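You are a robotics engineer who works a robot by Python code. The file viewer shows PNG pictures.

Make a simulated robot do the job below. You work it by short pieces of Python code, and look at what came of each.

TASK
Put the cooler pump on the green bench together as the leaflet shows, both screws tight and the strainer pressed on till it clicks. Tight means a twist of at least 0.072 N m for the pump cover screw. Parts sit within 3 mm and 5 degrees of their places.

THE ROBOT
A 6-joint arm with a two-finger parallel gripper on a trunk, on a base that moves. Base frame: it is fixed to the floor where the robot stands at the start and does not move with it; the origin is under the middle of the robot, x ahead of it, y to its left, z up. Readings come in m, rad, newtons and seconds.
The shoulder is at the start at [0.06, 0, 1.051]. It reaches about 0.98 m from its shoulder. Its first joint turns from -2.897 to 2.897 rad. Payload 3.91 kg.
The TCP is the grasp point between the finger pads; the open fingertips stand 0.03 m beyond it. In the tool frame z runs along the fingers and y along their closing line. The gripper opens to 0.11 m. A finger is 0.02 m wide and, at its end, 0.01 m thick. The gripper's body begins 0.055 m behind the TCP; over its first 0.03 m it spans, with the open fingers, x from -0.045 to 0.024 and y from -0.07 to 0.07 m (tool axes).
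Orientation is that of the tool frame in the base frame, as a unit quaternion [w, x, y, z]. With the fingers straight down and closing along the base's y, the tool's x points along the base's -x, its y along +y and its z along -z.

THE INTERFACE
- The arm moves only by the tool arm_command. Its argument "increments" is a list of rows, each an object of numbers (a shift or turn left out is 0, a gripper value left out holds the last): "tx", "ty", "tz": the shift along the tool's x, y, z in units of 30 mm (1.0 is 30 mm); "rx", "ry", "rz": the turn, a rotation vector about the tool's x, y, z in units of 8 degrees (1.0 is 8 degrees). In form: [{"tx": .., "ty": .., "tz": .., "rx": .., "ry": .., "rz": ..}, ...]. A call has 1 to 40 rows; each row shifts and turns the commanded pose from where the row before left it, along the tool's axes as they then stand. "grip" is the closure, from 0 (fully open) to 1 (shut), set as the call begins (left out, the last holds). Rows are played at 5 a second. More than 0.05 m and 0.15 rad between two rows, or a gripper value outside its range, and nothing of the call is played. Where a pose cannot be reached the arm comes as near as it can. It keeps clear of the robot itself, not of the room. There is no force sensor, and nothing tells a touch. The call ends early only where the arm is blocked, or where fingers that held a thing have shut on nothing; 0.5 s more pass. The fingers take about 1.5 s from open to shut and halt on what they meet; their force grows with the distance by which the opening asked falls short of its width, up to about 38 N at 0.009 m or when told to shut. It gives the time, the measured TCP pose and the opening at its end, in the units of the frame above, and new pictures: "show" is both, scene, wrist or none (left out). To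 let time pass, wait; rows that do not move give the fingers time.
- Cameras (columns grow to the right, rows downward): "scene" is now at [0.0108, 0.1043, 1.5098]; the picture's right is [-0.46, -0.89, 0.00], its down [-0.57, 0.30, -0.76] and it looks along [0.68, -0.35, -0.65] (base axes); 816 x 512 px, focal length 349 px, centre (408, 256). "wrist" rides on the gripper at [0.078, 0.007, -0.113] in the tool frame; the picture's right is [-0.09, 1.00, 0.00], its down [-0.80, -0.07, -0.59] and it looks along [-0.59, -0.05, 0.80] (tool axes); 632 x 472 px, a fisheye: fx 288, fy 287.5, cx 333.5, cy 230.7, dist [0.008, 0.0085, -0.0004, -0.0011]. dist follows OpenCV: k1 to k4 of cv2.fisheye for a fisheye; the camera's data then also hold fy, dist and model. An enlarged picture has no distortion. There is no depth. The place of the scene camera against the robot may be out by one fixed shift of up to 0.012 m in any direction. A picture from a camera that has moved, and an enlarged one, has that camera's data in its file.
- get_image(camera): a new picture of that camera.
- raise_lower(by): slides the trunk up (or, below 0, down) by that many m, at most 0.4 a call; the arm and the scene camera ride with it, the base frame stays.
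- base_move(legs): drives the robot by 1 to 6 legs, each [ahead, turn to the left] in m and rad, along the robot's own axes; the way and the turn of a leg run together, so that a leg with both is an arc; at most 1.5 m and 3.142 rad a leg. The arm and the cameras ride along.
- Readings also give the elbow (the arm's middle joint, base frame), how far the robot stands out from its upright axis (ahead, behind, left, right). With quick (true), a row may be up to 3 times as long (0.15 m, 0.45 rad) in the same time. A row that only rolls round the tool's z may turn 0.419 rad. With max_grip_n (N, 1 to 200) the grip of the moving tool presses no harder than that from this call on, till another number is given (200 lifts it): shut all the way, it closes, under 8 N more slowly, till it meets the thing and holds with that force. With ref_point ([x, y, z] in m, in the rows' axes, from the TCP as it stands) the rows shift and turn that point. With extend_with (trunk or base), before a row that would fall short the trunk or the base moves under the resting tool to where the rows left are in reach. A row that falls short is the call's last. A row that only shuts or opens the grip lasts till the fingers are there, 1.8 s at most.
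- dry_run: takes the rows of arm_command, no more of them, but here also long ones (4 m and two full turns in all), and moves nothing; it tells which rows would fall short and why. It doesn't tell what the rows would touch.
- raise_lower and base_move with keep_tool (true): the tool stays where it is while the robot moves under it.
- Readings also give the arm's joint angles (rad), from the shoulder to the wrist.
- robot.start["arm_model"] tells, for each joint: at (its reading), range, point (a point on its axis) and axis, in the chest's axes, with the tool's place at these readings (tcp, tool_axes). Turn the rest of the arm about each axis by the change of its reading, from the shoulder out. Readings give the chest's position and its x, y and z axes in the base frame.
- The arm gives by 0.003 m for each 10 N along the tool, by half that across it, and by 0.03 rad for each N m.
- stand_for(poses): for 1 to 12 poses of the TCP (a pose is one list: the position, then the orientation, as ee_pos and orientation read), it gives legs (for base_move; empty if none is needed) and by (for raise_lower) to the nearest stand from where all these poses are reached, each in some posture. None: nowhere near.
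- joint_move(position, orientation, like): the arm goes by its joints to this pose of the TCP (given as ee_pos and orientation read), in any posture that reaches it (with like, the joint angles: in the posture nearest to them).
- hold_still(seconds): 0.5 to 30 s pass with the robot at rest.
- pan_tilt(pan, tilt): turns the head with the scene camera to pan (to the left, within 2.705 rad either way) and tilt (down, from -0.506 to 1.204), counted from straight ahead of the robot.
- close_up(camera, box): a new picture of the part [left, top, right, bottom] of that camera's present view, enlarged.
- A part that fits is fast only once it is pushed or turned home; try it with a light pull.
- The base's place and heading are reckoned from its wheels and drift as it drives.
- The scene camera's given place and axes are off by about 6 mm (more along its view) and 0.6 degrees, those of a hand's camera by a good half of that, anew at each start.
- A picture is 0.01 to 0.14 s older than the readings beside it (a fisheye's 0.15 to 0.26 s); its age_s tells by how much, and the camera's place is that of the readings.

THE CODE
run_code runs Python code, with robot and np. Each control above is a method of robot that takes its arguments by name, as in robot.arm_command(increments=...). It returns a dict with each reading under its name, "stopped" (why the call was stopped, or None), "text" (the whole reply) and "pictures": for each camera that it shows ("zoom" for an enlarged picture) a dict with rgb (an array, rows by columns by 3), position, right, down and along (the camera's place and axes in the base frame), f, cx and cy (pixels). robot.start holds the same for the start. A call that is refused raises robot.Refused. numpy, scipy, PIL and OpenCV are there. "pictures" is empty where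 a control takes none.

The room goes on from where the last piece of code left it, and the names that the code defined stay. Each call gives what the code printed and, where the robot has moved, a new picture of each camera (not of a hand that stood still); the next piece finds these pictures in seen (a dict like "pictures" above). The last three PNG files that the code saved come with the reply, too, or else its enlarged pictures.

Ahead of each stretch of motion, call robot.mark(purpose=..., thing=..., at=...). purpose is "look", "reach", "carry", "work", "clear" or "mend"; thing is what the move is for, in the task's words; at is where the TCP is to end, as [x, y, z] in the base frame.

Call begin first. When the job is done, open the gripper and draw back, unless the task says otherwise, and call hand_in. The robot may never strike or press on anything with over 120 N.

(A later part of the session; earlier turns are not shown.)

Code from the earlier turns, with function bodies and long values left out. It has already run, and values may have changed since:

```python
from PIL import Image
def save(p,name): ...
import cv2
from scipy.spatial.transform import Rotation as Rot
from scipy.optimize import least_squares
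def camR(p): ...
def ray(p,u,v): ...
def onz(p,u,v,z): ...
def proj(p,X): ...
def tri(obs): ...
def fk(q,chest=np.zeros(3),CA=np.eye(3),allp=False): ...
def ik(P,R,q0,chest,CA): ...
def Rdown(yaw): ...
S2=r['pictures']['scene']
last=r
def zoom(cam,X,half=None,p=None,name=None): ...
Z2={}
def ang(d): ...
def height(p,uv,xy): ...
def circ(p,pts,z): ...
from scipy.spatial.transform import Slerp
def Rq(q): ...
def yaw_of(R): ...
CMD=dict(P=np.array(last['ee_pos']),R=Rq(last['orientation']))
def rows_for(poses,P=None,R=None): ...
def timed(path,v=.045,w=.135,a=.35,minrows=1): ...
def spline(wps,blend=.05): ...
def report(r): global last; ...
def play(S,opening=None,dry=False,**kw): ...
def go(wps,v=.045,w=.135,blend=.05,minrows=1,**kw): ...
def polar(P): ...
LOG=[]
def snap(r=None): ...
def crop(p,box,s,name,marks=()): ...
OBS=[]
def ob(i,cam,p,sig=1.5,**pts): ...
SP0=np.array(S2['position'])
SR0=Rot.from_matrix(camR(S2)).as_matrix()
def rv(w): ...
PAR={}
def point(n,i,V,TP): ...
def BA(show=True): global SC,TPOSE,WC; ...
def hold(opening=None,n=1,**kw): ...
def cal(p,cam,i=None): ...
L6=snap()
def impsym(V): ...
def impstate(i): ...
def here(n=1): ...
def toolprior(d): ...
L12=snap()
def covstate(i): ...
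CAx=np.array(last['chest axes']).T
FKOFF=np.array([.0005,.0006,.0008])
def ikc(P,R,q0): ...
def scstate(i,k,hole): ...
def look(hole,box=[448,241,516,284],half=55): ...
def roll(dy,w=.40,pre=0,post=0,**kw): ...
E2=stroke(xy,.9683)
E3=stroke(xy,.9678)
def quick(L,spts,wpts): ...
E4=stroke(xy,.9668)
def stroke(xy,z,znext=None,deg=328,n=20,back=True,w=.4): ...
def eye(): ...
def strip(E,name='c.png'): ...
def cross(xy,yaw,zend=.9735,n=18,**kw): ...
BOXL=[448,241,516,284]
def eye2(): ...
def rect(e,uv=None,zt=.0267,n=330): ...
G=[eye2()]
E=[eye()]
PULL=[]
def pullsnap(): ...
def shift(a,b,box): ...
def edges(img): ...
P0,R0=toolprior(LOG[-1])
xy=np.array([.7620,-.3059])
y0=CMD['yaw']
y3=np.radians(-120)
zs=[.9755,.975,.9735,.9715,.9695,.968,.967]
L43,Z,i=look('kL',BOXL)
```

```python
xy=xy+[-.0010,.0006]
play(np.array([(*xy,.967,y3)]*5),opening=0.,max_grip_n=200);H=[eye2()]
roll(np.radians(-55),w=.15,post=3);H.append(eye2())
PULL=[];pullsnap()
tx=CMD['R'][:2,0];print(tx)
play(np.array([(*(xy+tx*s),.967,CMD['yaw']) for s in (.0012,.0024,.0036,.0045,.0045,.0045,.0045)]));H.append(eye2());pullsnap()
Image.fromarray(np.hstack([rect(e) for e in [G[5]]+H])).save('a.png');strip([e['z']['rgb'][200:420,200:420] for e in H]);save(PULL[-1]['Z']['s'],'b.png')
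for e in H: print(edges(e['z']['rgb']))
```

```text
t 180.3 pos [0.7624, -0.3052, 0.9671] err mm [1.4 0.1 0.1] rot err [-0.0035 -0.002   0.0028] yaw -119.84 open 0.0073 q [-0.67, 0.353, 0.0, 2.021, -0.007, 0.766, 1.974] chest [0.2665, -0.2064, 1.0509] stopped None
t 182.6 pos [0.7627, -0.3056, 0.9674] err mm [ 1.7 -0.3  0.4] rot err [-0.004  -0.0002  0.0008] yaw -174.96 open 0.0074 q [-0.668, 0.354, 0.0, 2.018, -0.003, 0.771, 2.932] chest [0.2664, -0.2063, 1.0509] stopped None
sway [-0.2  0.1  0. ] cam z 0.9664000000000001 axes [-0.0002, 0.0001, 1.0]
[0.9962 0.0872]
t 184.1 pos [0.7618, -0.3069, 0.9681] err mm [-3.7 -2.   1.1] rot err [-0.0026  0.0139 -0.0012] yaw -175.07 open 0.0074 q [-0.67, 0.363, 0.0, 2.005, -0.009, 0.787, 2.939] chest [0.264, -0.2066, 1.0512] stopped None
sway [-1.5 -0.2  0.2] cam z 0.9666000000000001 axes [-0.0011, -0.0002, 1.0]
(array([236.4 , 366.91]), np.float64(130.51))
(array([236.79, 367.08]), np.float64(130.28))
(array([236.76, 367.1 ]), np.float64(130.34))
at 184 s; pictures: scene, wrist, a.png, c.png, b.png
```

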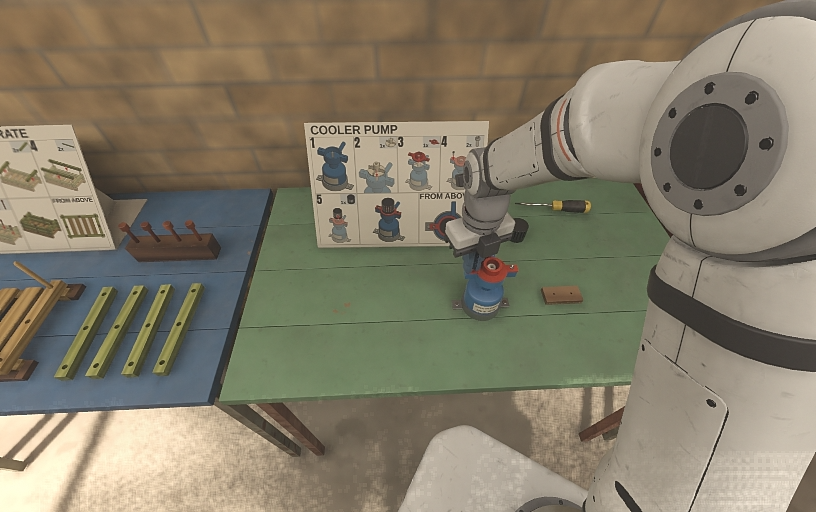

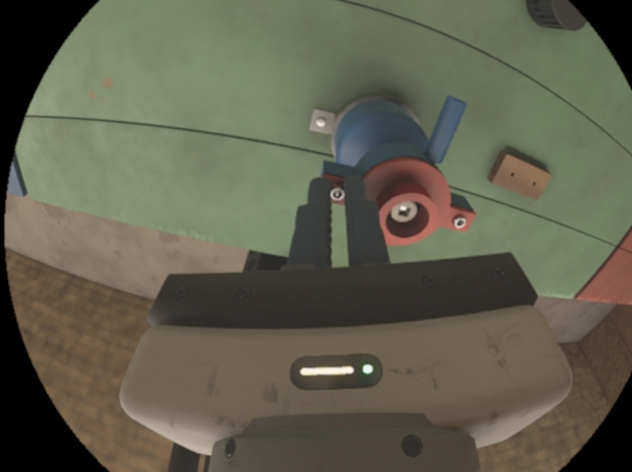

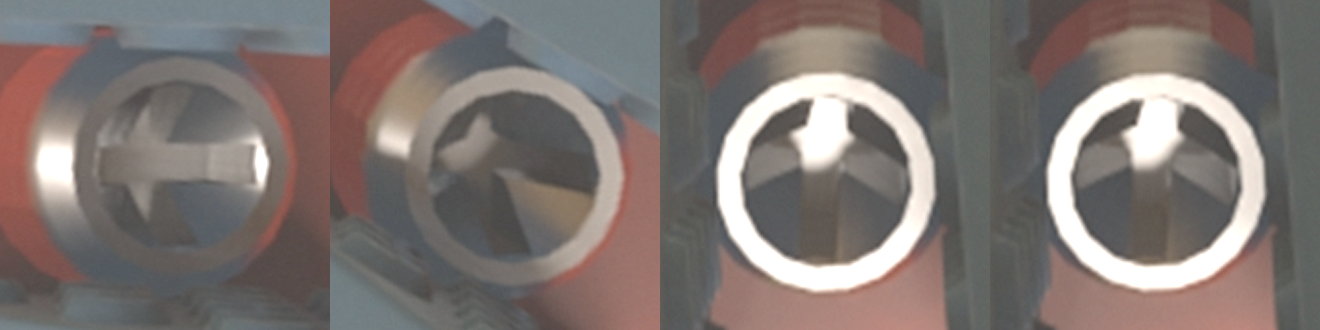

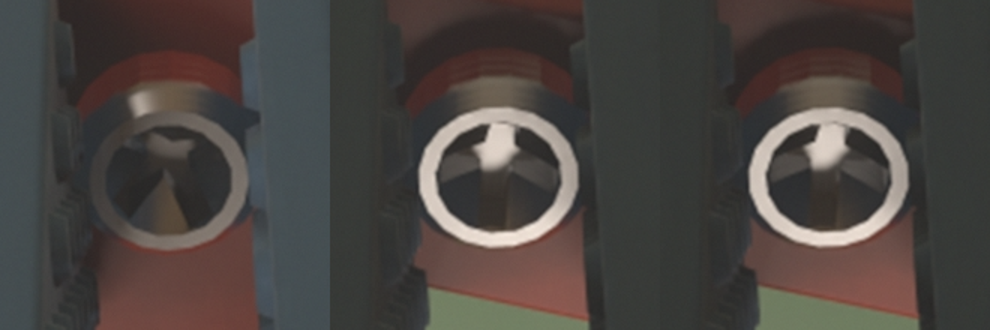

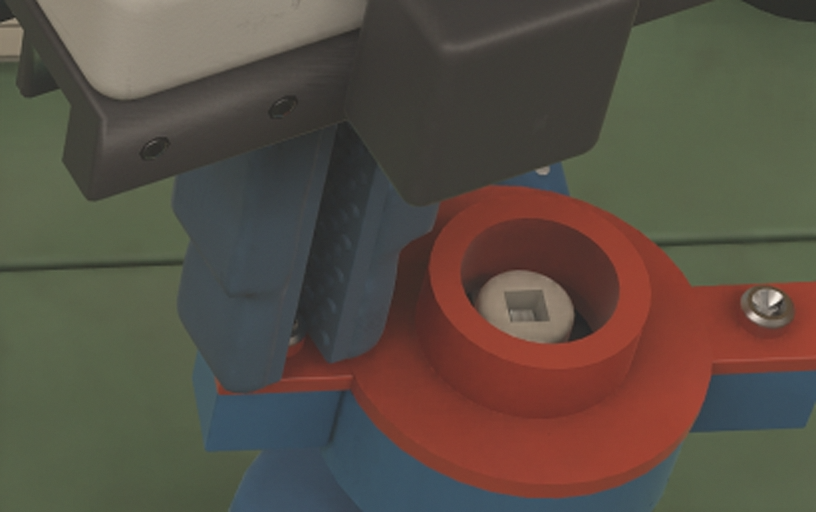

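```python
def ring(e):
    a=np.asarray(e['z']['rgb']).astype(float).min(2);m=(a>150)[150:500,240:390];ys_,xs_=np.nonzero(m)
    return (xs_.min()+xs_.max())/2+240,(ys_.min()+ys_.max())/2+150
r0=ring(H[-1]);print(ring(H[1]),r0)
q=np.array(last['joint angles']);print('read-cmd',((q-ik(CMD['P']+FKOFF+[.0017,-.0003,0],CMD['R'],q,np.array([.2664,-.2063,1.0509]),CAx)[0])*1e3).round(1))
for n in (14,10,7,5,3.5):
    hold(0.,n=2,max_grip_n=n);H.append(eye2());pullsnap();r1=ring(H[-1]);print('N',n,r1,edges(H[-1]['z']['rgb']))
    if abs(r1[1]-r0[1])>8: break
strip([e['z']['rgb'][200:420,200:420] for e in H[-4:]])
```

```text
(np.float64(311.0), np.float64(318.0)) (np.float64(311.5), np.float64(317.5))
read-cmd [ 1.2  0.   0.  -1.6 -9.  15.1  5.3]
t 184.6 pos [0.7619, -0.3069, 0.9681] err mm [-3.6 -2.   1.1] rot err [-0.0026  0.0139 -0.0032] yaw -175.19 open 0.0076 q [-0.668, 0.365, 0.0, 2.004, -0.003, 0.791, 2.937] chest [0.264, -0.2066, 1.0512] stopped None
sway [-1.4 -0.2  0.2] cam z 0.9664000000000001 axes [-0.0011, -0.0002, 1.0]
N 14 (np.float64(311.5), np.float64(318.5)) (array([236.47, 367.11]), np.float64(130.64))
t 185.3 pos [0.7626, -0.3068, 0.9681] err mm [-2.9 -1.9  1.1] rot err [-0.0044  0.0098 -0.0032] yaw -175.19 open 0.0081 q [-0.67, 0.361, 0.0, 2.009, -0.007, 0.78, 2.941] chest [0.2642, -0.2068, 1.0511] stopped None
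sway [-1.1 -0.4  0.2] cam z 0.9677 axes [-0.0009, -0.0003, 1.0]
N 10 (np.float64(312.5), np.float64(326.5)) (array([231.36, 370.86]), np.float64(139.5))
at 185 s; pictures: scene, wrist, c.png
```

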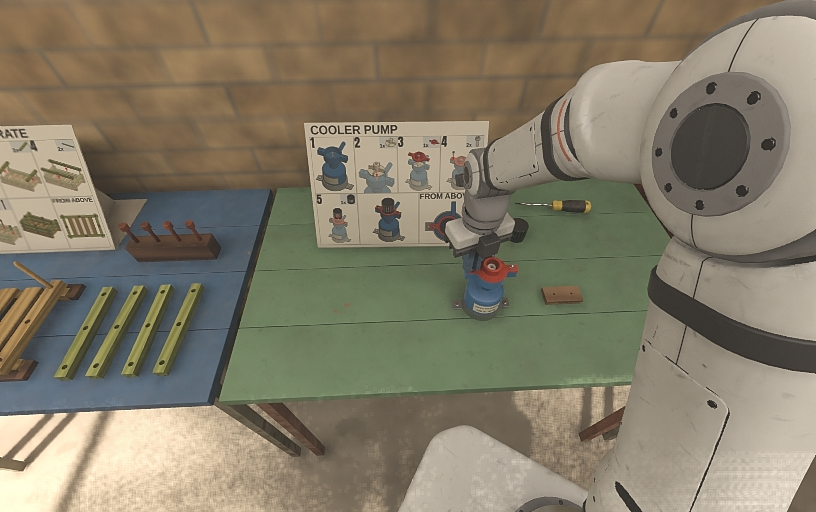

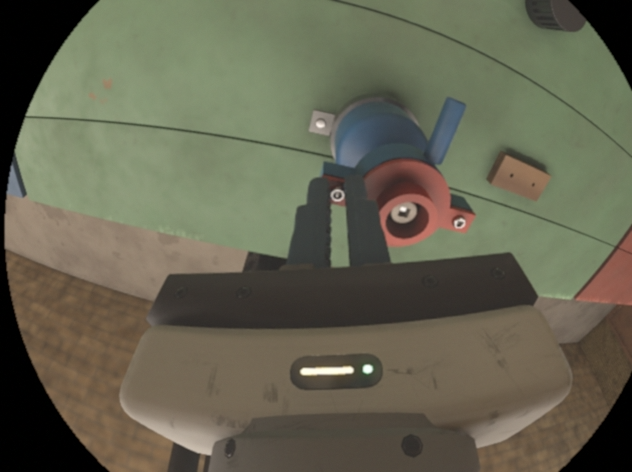

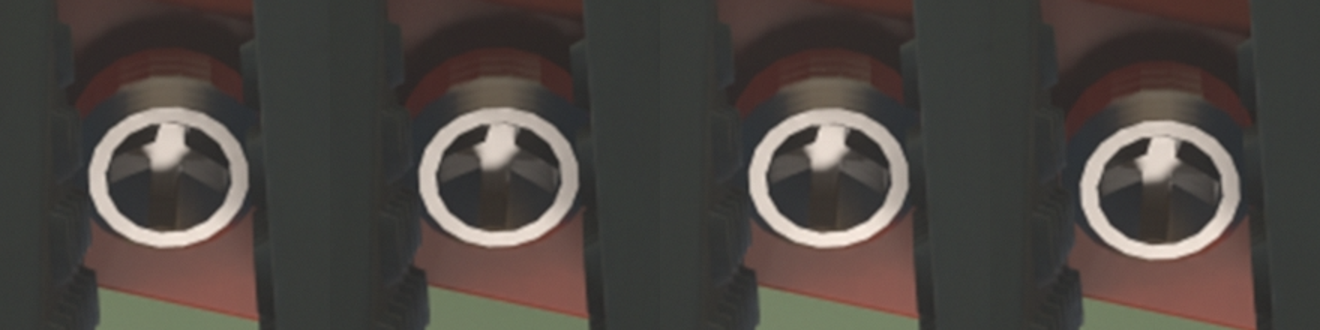

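```python
Ls=LOG[-1]
pd=cal(Z2['driver'],'s');pw=cal(L6['Z']['driver'],'w',3)
for n,a,b in (('tip',(148,262.5),(610,353)),('neck',(374,272),(441,296)),('hole',(583,262),(238,248))): print(n,tri([(pd,*a),(pw,*b)]))
zd=zoom('scene',(.975,-.675,.815),half=48,p=Ls['S'],name='a.png')
zp=robot.close_up(camera='scene',box=[380,380,640,512])['pictures']['zoom'];save(zp,'b.png')
Image.fromarray(np.hstack([L43['W']['rgb'],L12['W']['rgb']]).astype(np.uint8)).save('c.png')
```

```text
tip (array([ 1.0327, -0.5784,  0.7989]), [0.0005, 0.0005])
neck (array([ 0.9853, -0.6687,  0.8102]), [0.0002, 0.0002])
hole (array([ 0.9417, -0.7407,  0.836 ]), [0.0002, 0.0002])
at 185 s; pictures: a.png, b.png, c.png
```

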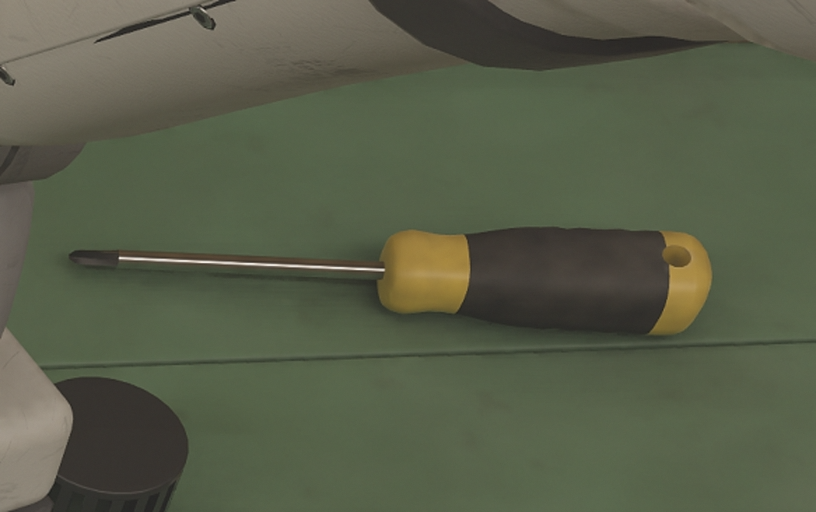

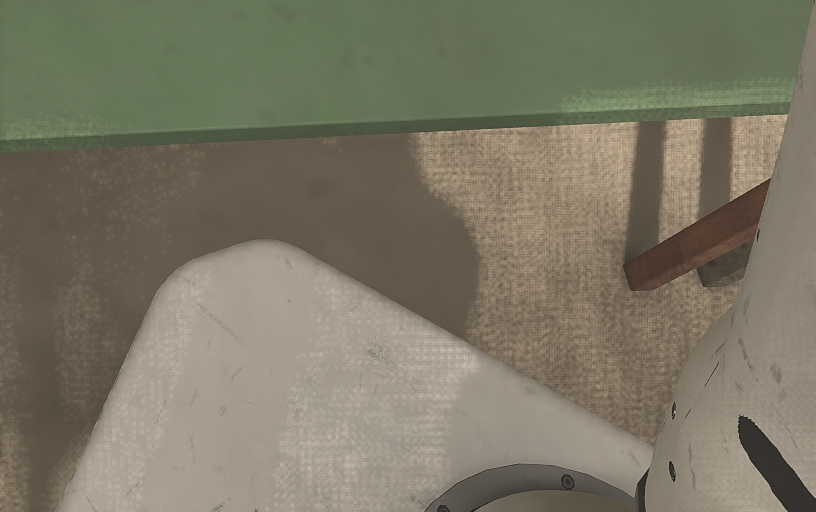

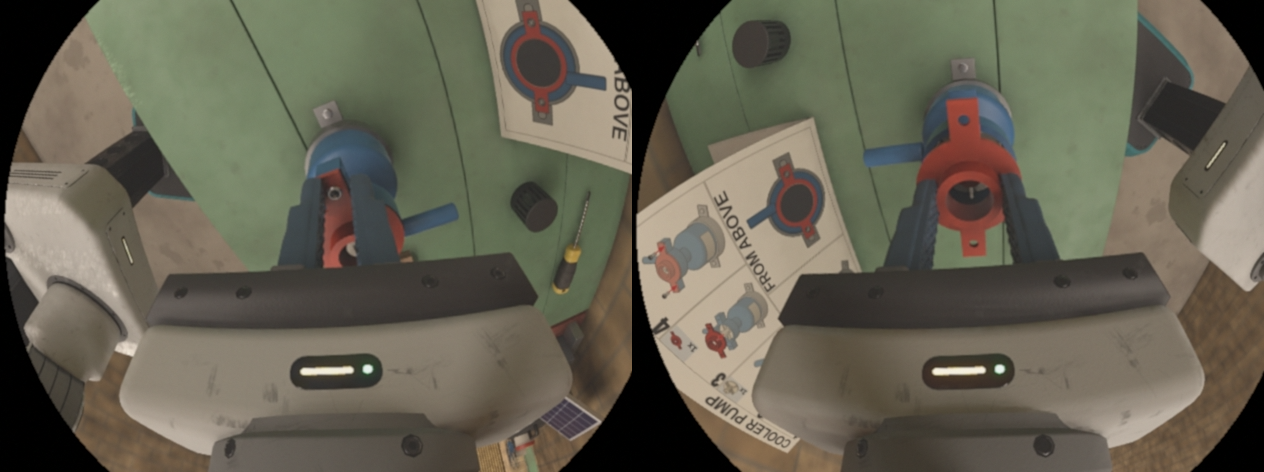

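```python
def tochest(X): return CAx.T@(X-np.array([.2655,-.2056,0]))
for a,b in (((123,237),(575,169)),((131,263),(593,141))):
    X,e=tri([(L43['W'],*a),(L12['W'],*b)]);print(tochest(X),e)
xf=tochest(X)[0]
def onfront(p,u,v,xf):
    o,d=ray(p,u,v);oc=tochest(o);dc=CAx.T@d;return oc+dc*(xf-oc[0])/dc[0]
for uv in ((122,185),(140,235),(157,290),(88,185),(110,270)): print(uv,onfront(L43['W'],*uv,xf))
for uv in ((542,180),(580,122),(612,75)): print(uv,onfront(L12['W'],*uv,xf))
U=np.array([.967,-.254,0])
for uv in ((265,239),(180,268),(500,358),(100,420)):
    X=onz(cal(zp,'s'),*uv,.885);print(uv,tochest(X),X@U)
for uv in ((0,141),(780,104)):
    X=onz(cal(zp,'s'),*uv,.801);print('edge',X,X@U)
print('leg',onz(cal(zp,'s'),630,290,0),tochest(onz(cal(zp,'s'),630,290,0)))
for uv in ((507,120),(532,80),(528,138)): print('column foot',[tochest(onz(L12['W'],*uv,z)) for z in (.25,.3)])
for uv in ((497,155),(560,78),(507,15)): print('base',[tochest(onz(L12['W'],*uv,z)) for z in (.25,.3)])
zw=robot.close_up(camera='wrist',box=[60,230,260,420])['pictures']['zoom'];save(zw,'a.png')
crop(L43['W'],(0,100,220,400),3,'b.png')
```

```text
[0.1858 0.1357 0.8512] [0.0009, 0.0009]
[0.1881 0.0944 0.8526] [0.0007, 0.0007]
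(122, 185) [0.1881 0.1974 0.8295]
(140, 235) [0.1881 0.1138 0.8177]
(157, 290) [0.1881 0.0018 0.8183]
(88, 185) [0.1881 0.2275 0.8835]
(110, 270) [0.1881 0.1208 0.8937]
(542, 180) [0.1881 0.1732 0.8217]
(580, 122) [0.1881 0.0807 0.8162]
(612, 75) [0.1881 0.0001 0.8201]
(265, 239) [0.1637 0.182  0.885 ] 0.5427580760669208
(180, 268) [0.1306 0.2144 0.885 ] 0.5307670654932074
(500, 358) [0.1691 0.0615 0.885 ] 0.4859276577524618
(100, 420) [0.054  0.2192 0.885 ] 0.4673755775448603
edge [ 0.6236 -0.0765  0.801 ] 0.6224207806275108
edge [ 0.5045 -0.5515  0.801 ] 0.6279038102335676
leg [ 0.4815 -0.7823  0.    ] [ 0.5621 -0.2514  0.    ]
column foot [array([-0.1079,  0.0831,  0.25  ]), array([-0.0734,  0.0886,  0.3   ])]
column foot [array([-0.1028, -0.0833,  0.25  ]), array([-0.0686, -0.0679,  0.3   ])]
column foot [array([-0.2258,  0.0814,  0.25  ]), array([-0.1843,  0.087 ,  0.3   ])]
base [array([-0.1579,  0.2014,  0.25  ]), array([-0.1204,  0.2   ,  0.3   ])]
base [array([-0.196 , -0.1677,  0.2499]), array([-0.1562, -0.1473,  0.3   ])]
base [array([ 0.0942, -0.1937,  0.25  ]), array([ 0.1167, -0.1717,  0.3   ])]
at 185 s; pictures: a.png, b.png
```

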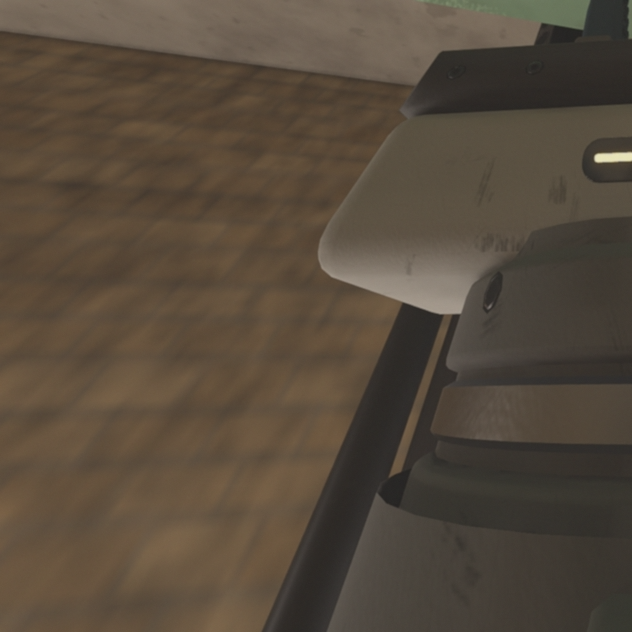

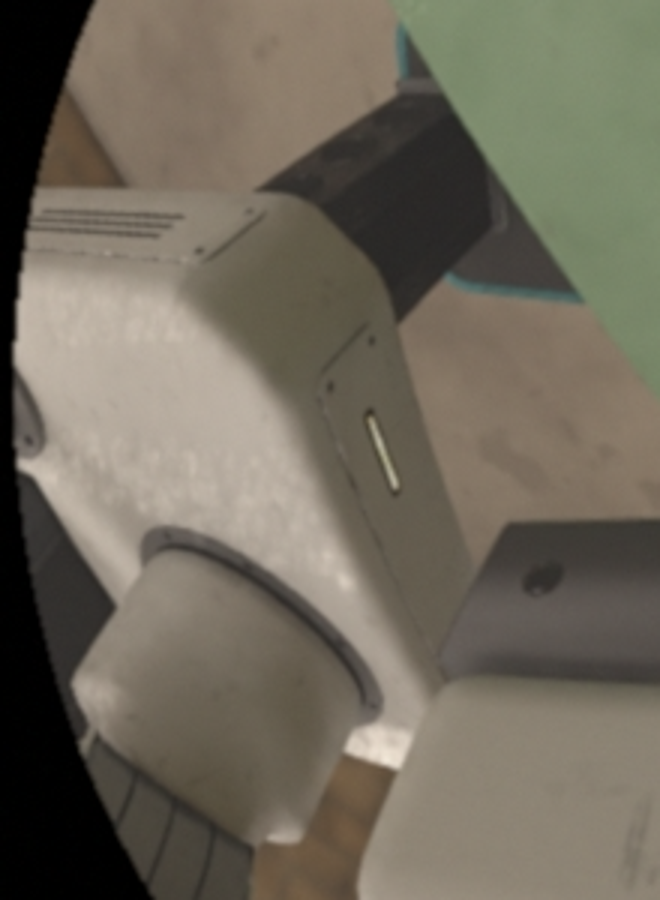

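```python
pd=cal(Z2['driver'],'s')
T0=onz(pd,148,262.5,.8025);B0=onz(pd,590,282,.8185);dd=(T0-B0)/np.linalg.norm(T0-B0);print(T0,B0,dd,ang(dd),np.linalg.norm(T0-B0),np.linalg.norm(T0-onz(pd,608,282,.819)))
o,d=ray(pd,500,241);o,d2=ray(pd,500,314);print('dia',np.linalg.norm(d-d2)*np.linalg.norm(B0-o))
Vv=np.array([.254,.967,0]);S2c=cal(S2,'s')
for uv,z in (((690,221),.8),((668,190),.8),((650,188),.8),((696,192),.86),((716,110),1.0),((762,375),.8),((632,179),.8)):
    X=onz(S2c,*uv,z);print(uv,X,round(X@U,3),round(X@Vv,3))
az=np.radians(ang(dd));pit=np.radians(35)
def Rtilt(azx,t):  # tool x points to azimuth azx when upright; t leans tool z toward that azimuth
    return Rdown(azx+np.pi)@Rot.from_euler('y',t).as_matrix()
RG=Rtilt(az,np.pi/2-pit);print(RG)
Gp=T0-dd*.163;PG=Gp-RG[:,2]*.0216;print(Gp,PG,PG-RG[:,2]*.205)
dt=RG.T@dd;tt=RG.T@(T0-PG);print(dt,tt)
ch2=np.array([.2655,-.2056,1.11])+.14*CAx[:,0];cam2=SC[0]+[0,0,.06]+.14*CAx[:,0]
q,e=ik(PG,RG,[0,1.2,0,.9,1,1.4,.5],ch2,CAx);print('grasp',q,e)
q,e=ik(PG,RG,[0,1.2,0,.9,-1,1.4,1.5],ch2,CAx);print('grasp',q,e)
def segd(a,b,c,d):
    A=a+np.linspace(0,1,60)[:,None]*(b-a);C=c+np.linspace(0,1,30)[:,None]*(d-c);return np.linalg.norm(A[:,None]-C[None],axis=2).min()
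al=np.arctan2(dt[0],dt[2])
for nm in ('m1','m2'):
  for phi in (150,120,90,60,30,15,-30,-60,-90,-120,-150):
    R=Rtilt(np.radians(phi),-al);X=np.r_[PAR[nm][:2],.938];P=X-R@tt
    q,e=ik(P,R,[-.7,.1,0,1.6,0,1.4,np.radians(180-phi if phi>0 else -180-phi)],ch2,CAx);pts=fk(q,ch2,CAx,True)[2]
    cl=[segd(cam2,X,pts[1],pts[3])-.06,segd(cam2,X,pts[3],pts[4])-.06,segd(cam2,X,pts[4],pts[5])-.045,segd(cam2,X,pts[5],P-R[:,2]*.07)-.05,segd(cam2,X,P+R@WC[0],P+R@WC[0])-.03]
    print(nm,phi,q.round(2),round(e,4),np.round(cl,3))
```

```text
[ 1.0291 -0.5751  0.8025] [ 0.9435 -0.7536  0.8185] [ 0.431   0.8987 -0.0806] 64.37980960409183 0.19856046314196338 0.20653372606039827
dia 0.034174715812191926
(690, 221) [ 0.8286 -1.0071  0.8   ] 1.057 -0.763
(668, 190) [ 0.9521 -1.043   0.8   ] 1.186 -0.767
(650, 188) [ 0.9752 -0.9979  0.8   ] 1.196 -0.717
(696, 192) [ 0.8762 -1.0257  0.86  ] 1.108 -0.769
(716, 110) [ 1.0257 -1.125   1.    ] 1.278 -0.827
(762, 375) [ 0.4396 -0.8166  0.8   ] 0.633 -0.678
(632, 179) [ 1.0261 -0.9743  0.8   ] 1.24 -0.681
[[ 0.248   0.9017  0.3542]
 [ 0.5172 -0.4324  0.7386]
 [ 0.8192  0.     -0.5736]]
[ 0.9588 -0.7216  0.8156] [ 0.9512 -0.7376  0.828 ] [ 0.8786 -0.889   0.9456]
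[0.5057 0.     0.8627] [0.0824 0.     0.1622]
grasp [0.0611 1.4047 0.     0.8144 0.8567 1.482  0.8259] 2.9037091668150034e-10
grasp [0.0611 1.4047 0.     0.8144 0.8567 1.482  0.8259] 1.3528812117381084e-08
m1 150 [-1.16 -0.17  0.    2.45 -0.73  0.63  1.44] 0.0 [ 0.169  0.08   0.002  0.001 -0.007]
m1 120 [-1.23 -0.03  0.    2.32 -0.68  0.93  1.93] 0.0 [0.123 0.038 0.007 0.023 0.047]
m1 90 [-1.21  0.11  0.    2.16 -0.53  1.16  2.27] 0.0 [0.083 0.023 0.032 0.044 0.103]
m1 60 [-1.12  0.21  0.    2.02 -0.35  1.34  2.58] 0.0 [0.065 0.042 0.06  0.065 0.147]
m1 30 [-1.01  0.28  0.    1.93 -0.16  1.45  2.89] 0.0 [0.067 0.063 0.092 0.082 0.177]
m1 15 [-0.94  0.29  0.    1.91 -0.06  1.47  3.05] 0.0 [0.073 0.074 0.107 0.088 0.186]
m1 -30 [-0.76  0.25  0.    1.96  0.24  1.41 -2.75] 0.0 [0.098 0.105 0.139 0.096 0.197]
m1 -60 [-0.65  0.17  0.    2.08  0.43  1.27 -2.44] 0.0 [0.115 0.118 0.147 0.092 0.19 ]
m1 -90 [-0.59  0.05  0.    2.23  0.6   1.07 -2.12] 0.0 [0.129 0.124 0.143 0.08  0.17 ]
m1 -120 [-0.6  -0.09  0.    2.38  0.72  0.8  -1.74] 0.0 [0.144 0.12  0.131 0.062 0.137]
m1 -150 [-0.73 -0.21  0.    2.49  0.63  0.49 -1.09] 0.0 [0.172 0.117 0.094 0.041 0.089]
m2 150 [-0.87 -0.27  0.    2.54 -0.63  0.51  1.11] 0.0 [ 0.181  0.107  0.026  0.021 -0.004]
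m2 120 [-1.01 -0.14  0.    2.43 -0.72  0.82  1.76] 0.0 [0.151 0.069 0.019 0.025 0.016]
m2 90 [-1.02  0.01  0.    2.28 -0.6   1.07  2.14] 0.0 [0.109 0.046 0.041 0.041 0.08 ]
m2 60 [-0.95  0.13  0.    2.13 -0.43  1.26  2.46] 0.0 [0.083 0.057 0.072 0.063 0.132]
m2 30 [-0.84  0.21  0.    2.02 -0.24  1.4   2.76] 0.0 [0.076 0.077 0.102 0.082 0.17 ]
m2 15 [-0.77  0.23  0.    1.99 -0.14  1.43  2.92] 0.0 [0.078 0.087 0.117 0.09  0.183]
m2 -30 [-0.58  0.23  0.    1.99  0.16  1.43 -2.89] 0.0 [0.096 0.115 0.153 0.103 0.203]
m2 -60 [-0.46  0.17  0.    2.08  0.35  1.33 -2.59] 0.0 [0.111 0.127 0.163 0.102 0.201]
m2 -90 [-0.37  0.06  0.    2.21  0.53  1.16 -2.28] 0.0 [0.124 0.133 0.161 0.094 0.187]
m2 -120 [-0.34 -0.08  0.    2.37  0.68  0.93 -1.94] 0.0 [0.136 0.132 0.149 0.079 0.16 ]
m2 -150 [-0.41 -0.22  0.    2.5   0.72  0.64 -1.45] 0.0 [0.156 0.123 0.125 0.059 0.118]
at 185 s; pictures: none, as the robot has not moved
```

```python
robot.mark(purpose='clear',thing='first screw',at=[*xy,1.02])
y0=CMD['yaw']
play(np.array([(*(xy+tx*s),.967,y0) for s in (.003,.001)]))
play(np.vstack([here(2),timed(spline([(*xy,.995,y0),(xy[0]+.003,xy[1]-.01,1.025,y0+.2)],.02),v=.025)]),opening=.015)
robot.mark(purpose='reach',thing='screwdriver',at=[float(x) for x in PG])
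r=robot.raise_lower(by=.06);print(r['stopped'],r['ee_pos'],r['chest position'])
r=robot.base_move(legs=[[.14,0]]);print(r['text']);last=r
```

```text
t 185.9 pos [0.7623, -0.3068, 0.9681] err mm [ 0.3 -1.6  1.1] rot err [-0.0018 -0.0041 -0.0032] yaw -175.18 open 0.0081 q [-0.668, 0.354, 0.0, 2.019, -0.003, 0.764, 2.936] chest [0.2646, -0.2071, 1.051] stopped None
t 187.9 pos [0.7662, -0.3168, 1.0253] err mm [ 2.2 -1.5  0.3] rot err [-0.0003  0.002   0.0016] yaw -163.45 open 0.0152 q [-0.648, 0.279, 0.0, 1.946, 0.0, 0.918, 2.709] chest [0.2647, -0.2071, 1.0509] stopped None
None [0.7668, -0.3155, 1.0835] [0.2661, -0.207, 1.1095]
time_s: 190.7
ee_pos: [0.8668, -0.419, 1.084]
orientation: [-0.002, 0.99, 0.142, -0.002]
opening: 0.0152
joint angles: [-0.646, 0.279, 0.0, 1.948, 0.0, 0.918, 2.709]
elbow: [0.5516, -0.3692, 1.4845]
trunk travel left (down, up): [-0.535, 0.075]
robot x, y, heading: [0.3623, -0.3069, -0.796]
stands out: [0.497, 0.26, 0.37, 0.263]
chest position: [0.3667, -0.3077, 1.1104]
chest axes: [[0.7014, -0.7128, -0.0014], [0.7128, 0.7014, 0.0], [0.001, -0.001, 1.0]]
head pan, tilt: [0.501, 0.899]
at 191 s; pictures: scene, wrist
```

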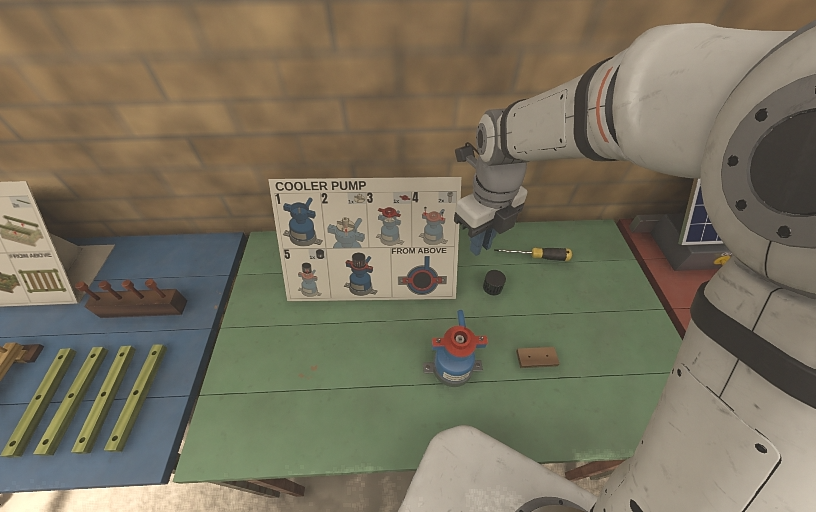

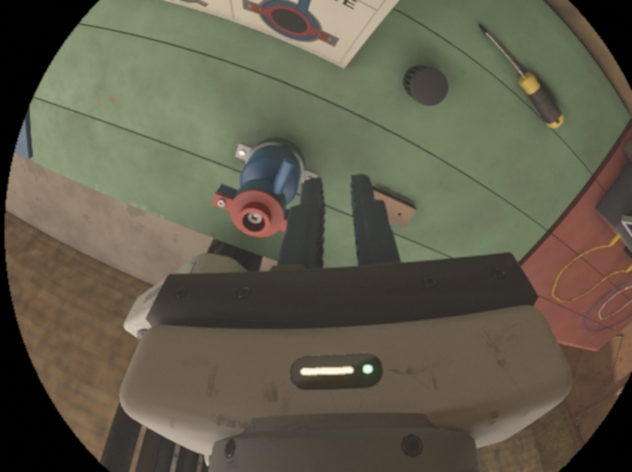

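```python
L50=snap();Z=L50['Z'];L50['contact']=True
print(L50['S']['position'],Rot.from_matrix(camR(L50['S'])@SR0.T).as_rotvec())
Z['p']=zoom('scene',(.748,-.349,.93),half=36,p=L50['S'])
Z['b']=zoom('scene',(.712,-.535,.81),half=34,p=L50['S'])
Z['d']=zoom('scene',(.98,-.675,.81),half=48,p=L50['S'])
Z['g']=zoom('scene',np.array(last['ee_pos'])+[0,0,.03],half=50,p=L50['S'])
Z['st']=zoom('scene',(.913,-.522,.82),half=34,p=L50['S'])
Z['wd']=zoom('wrist',(.985,-.668,.81),half=70,p=L50['W'])
Z['wp']=zoom('wrist',(.752,-.345,.93),half=52,p=L50['W'])
Z['wst']=zoom('wrist',(.917,-.519,.825),half=40,p=L50['W'])
def pair(a,b,name,ax=1): Image.fromarray(np.concatenate([a['rgb'],b['rgb']],ax).astype(np.uint8)).save(name)
pair(Z['p'],Z['b'],'a.png',0);pair(Z['d'],Z['g'],'b.png',0);pair(Z['wd'],Z['wp'],'c.png')
```

```text
[ 0.5033 -0.1734  1.5513] [ 0.0009  0.001  -0.0016]
at 191 s; pictures: a.png, b.png, c.png
```

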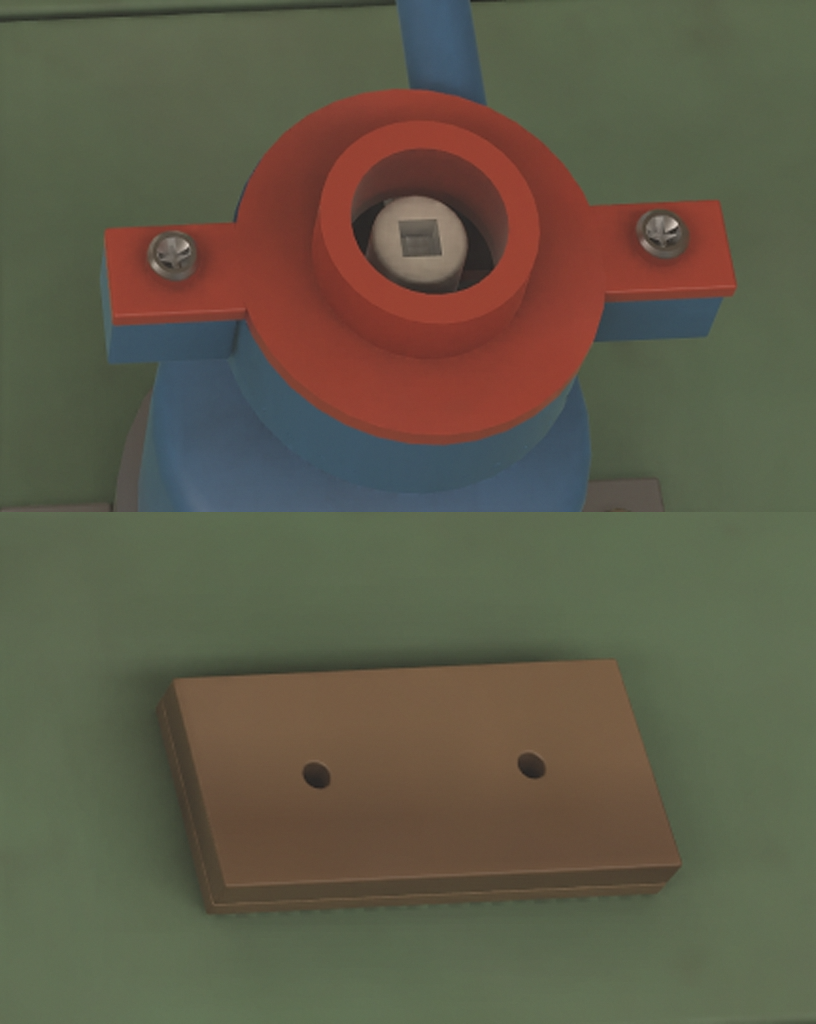

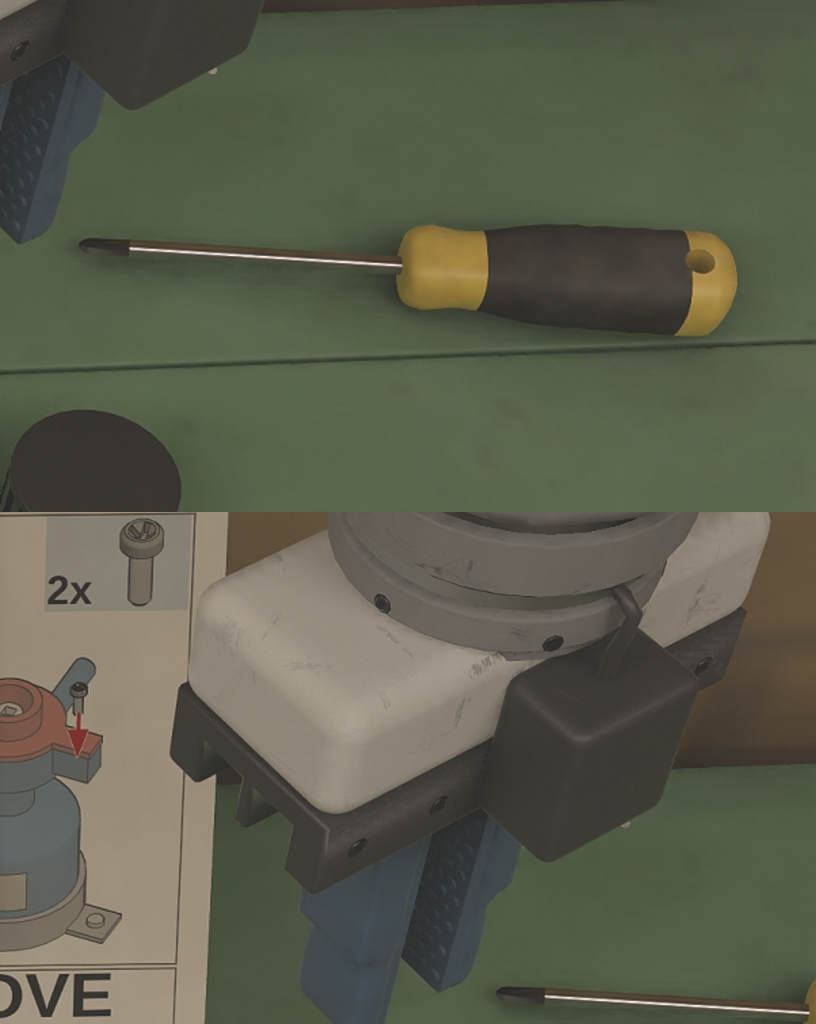

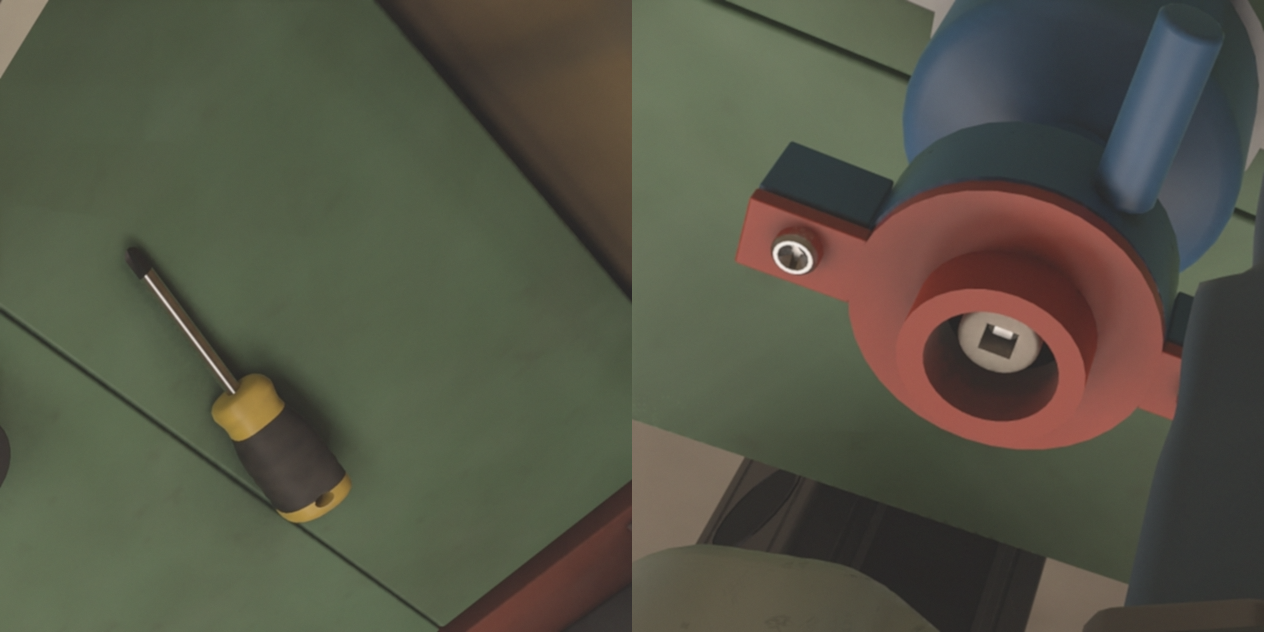

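```python
OLD={k:v.copy() for k,v in PAR.items()};SC_OLD=(SC[0].copy(),SC[1].copy());TP_OLD=dict(TPOSE);OBS_OLD=list(OBS);OBS.clear()
OLD['n1']=np.r_[OLD['m1'][:2],.9404];OLD['n2']=np.r_[OLD['m2'][:2],.9404]
for k,v in dict(t_b1=(-.0232,.0458,-.0643),t_b2=(-.0232,.0251,-.0643),t_b3=(-.0232,-.0251,-.0643),t_b4=(-.0232,-.0458,-.0643)).items(): OLD[k]=np.array(v)
SP1=L50['S']['position']+OLD['sp'];SR1=rv(OLD['sr'])@Rot.from_matrix(camR(L50['S'])).as_matrix()
NEW={};EX2=[];PIV=OLD['hubS'].copy()
def w2n(X,T=None):
    T=NEW['T'] if T is None else T
    return PIV+rv([0,0,T[2]])@(X-PIV)+[T[0],T[1],0]
def BA2(show=()):
    global SC
    pri=dict(sp=(np.zeros(3),.0012),sr=(np.zeros(3),.002),T=(np.zeros(3),np.array([.005,.005,.01])))
    stops=sorted({o[0] for o in OBS});TP0={i:toolprior(LOG[i]) for i in stops}
    for i in stops: pri['p%d'%i]=(np.zeros(3),.0007);pri['r%d'%i]=(np.zeros(3),.003)
    V0={k:NEW.get(k,v[0]) for k,v in pri.items()}
    for i,cam,n,xy_,s in OBS:
        if n in V0 or n in OLD or n.startswith('f_'): continue
        V0[n]=NEW[n]
    keys=list(V0)
    def unpack(x):
        V={k:x[3*j:3*j+3] for j,k in enumerate(keys)}
        TP={i:(TP0[i][0]+V['p%d'%i],rv(V['r%d'%i])@TP0[i][1]) for i in stops}
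        return V,TP,(SP1+V['sp'],rv(V['sr'])@SR1)
    def res(x):
        V,TP,sc=unpack(x);out=[]
        for i,cam,n,xy_,s in OBS:
            o,Rc=sc if cam=='s' else (TP[i][0]+TP[i][1]@WC[0],TP[i][1]@WC[1])
            if n in V: X=point(n,i,V,TP)
            elif n[:2] in('t_','f_'): X=point(n,i,OLD,TP)
            else: X=w2n(OLD[n],V['T'])
            c=Rc.T@(X-o);out.append((c[:2]/c[2]-xy_)/s)
        for k,(m,s) in pri.items(): out.append((V[k]-m)/s)
        for e in EX2: out.append(np.atleast_1d(e(V)))
        return np.concatenate(out)
    s=least_squares(res,np.concatenate([V0[k] for k in keys]),x_scale=.001,loss='soft_l1',f_scale=2)
    V,TP,SC=unpack(s.x);NEW.update(V);TPOSE.update(TP)
    sd=np.sqrt(np.diag(np.linalg.pinv(s.jac.T@s.jac)))
    e=s.fun[:2*len(OBS)].reshape(-1,2);print('rms',np.sqrt((e**2).mean()).round(2),'big',[(o[0],o[1],o[2],x.round(1)) for o,x in zip(OBS,e) if np.abs(x).max()>2.2])
    for j,k in enumerate(keys):
        if k in show: print(k,V[k],(sd[3*j:3*j+3]*1e3).round(2))
i=len(LOG)-1;I50=i
ob(i,'s',Z['p'],n1=(174,250),n2=(664,229),hubS=(419.5,238),lugLlow=(108,363))
ob(i,'s',Z['b'],bBL=(175,168),bBR=(615,147),bFR=(682,352),bFL=(225,374))
ob(i,'s',Z['g'],t_b4=(357,335),t_b3=(438,293),t_b1=(703,153))
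ob(i,'s',Z['d'],sig=2.5,dtip=(78,246),dneck=(402,266),dhole=(700.5,261.5))
ob(i,'w',Z['wd'],sig=2,dtip=(129,247),dneck=(234,389),dhole=(325,499))
ob(i,'w',Z['wp'],n1=(160.5,258),hubS=(366.5,341))
NEW.update(dtip=T0.copy(),dneck=(T0+B0)/2,dhole=B0+[0,0,.017])
BA2(['T','sp','sr','dtip','dneck','dhole','p%d'%i,'r%d'%i])
print(ang(NEW['dtip']-NEW['dneck']),np.linalg.norm(NEW['dtip']-NEW['dneck']))
ps=cal(Z['d'],'s');print(onz(ps,708,283,.8185),ang(NEW['dtip']-onz(ps,708,283,.8185)))
```

```text
rms 0.55 big []
sp [ 0.0015 -0.0016 -0.0014] [1.04 0.9  0.97]
sr [-0.0011 -0.0003  0.    ] [1.1  1.39 1.64]
T [ 0.0027 -0.0028 -0.0015] [0.78 0.79 2.06]
p50 [-0.0005  0.0005  0.0008] [0.71 0.7  0.44]
r50 [ 0.0043 -0.0009 -0.0009] [1.67 2.22 2.28]
dtip [ 1.032  -0.5795  0.8003] [1.87 1.99 3.41]
dneck [ 0.9884 -0.6728  0.8076] [1.75 2.39 3.28]
dhole [ 0.9489 -0.7507  0.8288] [1.65 2.62 3.03]
64.92402464570277 0.10331564514282941
[ 0.9467 -0.7563  0.8185] 64.23052988431085
at 191 s; pictures: none, as the robot has not moved
```

```python
P0,R0=toolprior(L50);CMD.update(P=P0-[.001,-.001,0],R=Rdown(CMD['yaw']-.001),yaw=CMD['yaw']-.001)
def path6(wps,blend=.05,v=.045,w=.135,a=.35):
    Ps=[CMD['P']]+[np.array(p,float) for p,_ in wps];Rs=[CMD['R']]+[r for _,r in wps]
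    W=np.c_[np.array(Ps),np.arange(len(Ps))];out=[W[0]]
    for i in range(1,len(W)-1):
        l0=np.linalg.norm(W[i,:3]-W[i-1,:3])+1e-9;l1=np.linalg.norm(W[i+1,:3]-W[i,:3])+1e-9
        A=W[i]+(W[i-1]-W[i])*min(.5,blend/l0);B=W[i]+(W[i+1]-W[i])*min(.5,blend/l1)
        out+=[(1-t)**2*A+2*t*(1-t)*W[i]+t*t*B for t in np.linspace(0,1,30)]
    D=np.array(out+[W[-1]]);sl=Slerp(np.arange(len(Rs)),Rot.from_matrix(Rs));RR=sl(np.clip(D[:,3],0,len(Rs)-1))
    ds=np.maximum(np.linalg.norm(np.diff(D[:,:3],axis=0),axis=1)/v,(RR[:-1].inv()*RR[1:]).magnitude()/w)+1e-12
    s=np.r_[0,np.cumsum(ds)];L=s[-1];n=1
    while True:
        k=np.arange(n);st=np.minimum(1,np.minimum((k+1)*a,(n-k)*a))
        if st.sum()>=L: break
        n+=1
    ss=np.cumsum(st)*L/st.sum();Q=np.array([np.interp(ss,s,D[:,j]) for j in range(4)]).T
    return [(q[:3],sl(min(q[3],len(Rs)-1)).as_matrix()) for q in Q]
def play6(poses,opening=None,dry=False,post=0,pre=0,**kw):
    poses=[(CMD['P'],CMD['R'])]*pre+list(poses)+[poses[-1]]*post;rows=rows_for(poses)
    if dry: return len(rows),robot.dry_run(increments=rows)['text']
    if opening is not None: kw['grip']=float(np.clip(1-opening/.11,0,1))
    r=robot.arm_command(increments=rows,**kw)
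    CMD.update(P=poses[-1][0].copy(),R=poses[-1][1].copy());report(r)
    if r['stopped']: print(r['text'])
    return r
def trace(poses):
    q=np.array(last['joint angles']);ch=np.array(last['chest position']);ca=np.array(last['chest axes']).T;Q=[]
    for p,r in poses: q,e=ik(p,r,q,ch,ca);Q.append(q)
    return np.array(Q)
T0=np.array([1.0313,-.5792,.802]);B0=np.array([.9470,-.7555,.818]);dd=(T0-B0)/np.linalg.norm(T0-B0);az=np.radians(ang(dd))
RG=Rtilt(az,np.pi/2-pit);Gp=T0-dd*.165;PG=Gp-RG[:,2]*.0225;print(Gp,PG,PG+RG@[-.01,0,.03])
poses=path6([((.89,-.56,1.07),Rtilt(np.radians(40),np.radians(15))),(PG+[-.012,0,.12],Rtilt(az,np.radians(50))),(PG+[0,0,.04],RG)],blend=.06,v=.04)
Q=trace(poses);print(Q[::2].round(2));d=play6(poses,dry=True);print(d)
if 'every row' in d[1]:
    play6(poses,opening=.062,post=1)
    L51=snap();Z=L51['Z'];i=len(LOG)-1
    Z['s']=zoom('scene',Gp+[0,0,.035],half=62,p=L51['S'],name='a.png')
    Z['w']=zoom('wrist',T0-dd*.12,half=115,p=L51['W'],name='b.png')
    Z['wt']=zoom('wrist',T0-dd*.01,half=26,p=L51['W'],name='c.png')
```

```text
[ 0.9604 -0.7276  0.8155] [ 0.9524 -0.7442  0.8284] [ 0.9605 -0.7272  0.803 ]
[[-0.61  0.28  0.    1.95  0.02  0.89  2.63]
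 [-0.45  0.31  0.    1.92  0.16  0.83  2.19]
 [-0.27  0.42  0.    1.83  0.35  0.83  1.69]
 [-0.12  0.6   0.    1.67  0.6   0.97  1.25]
 [-0.01  0.85  0.    1.4   0.73  1.2   0.98]
 [ 0.06  1.11  0.    1.07  0.8   1.46  0.86]
 [ 0.06  1.29  0.    0.9   0.84  1.5   0.85]]
(14, 'every row is in reach')
t 194.1 pos [0.9527, -0.7439, 0.869] err mm [0.3 0.3 0.6] rot err [ 0.0019  0.0064 -0.0023] yaw -116.22 open 0.0625 q [0.065, 1.328, 0.0, 0.859, 0.85, 1.506, 0.853] chest [0.3665, -0.3058, 1.1106] stopped None
at 194 s; pictures: scene, wrist, a.png, b.png, c.png
```

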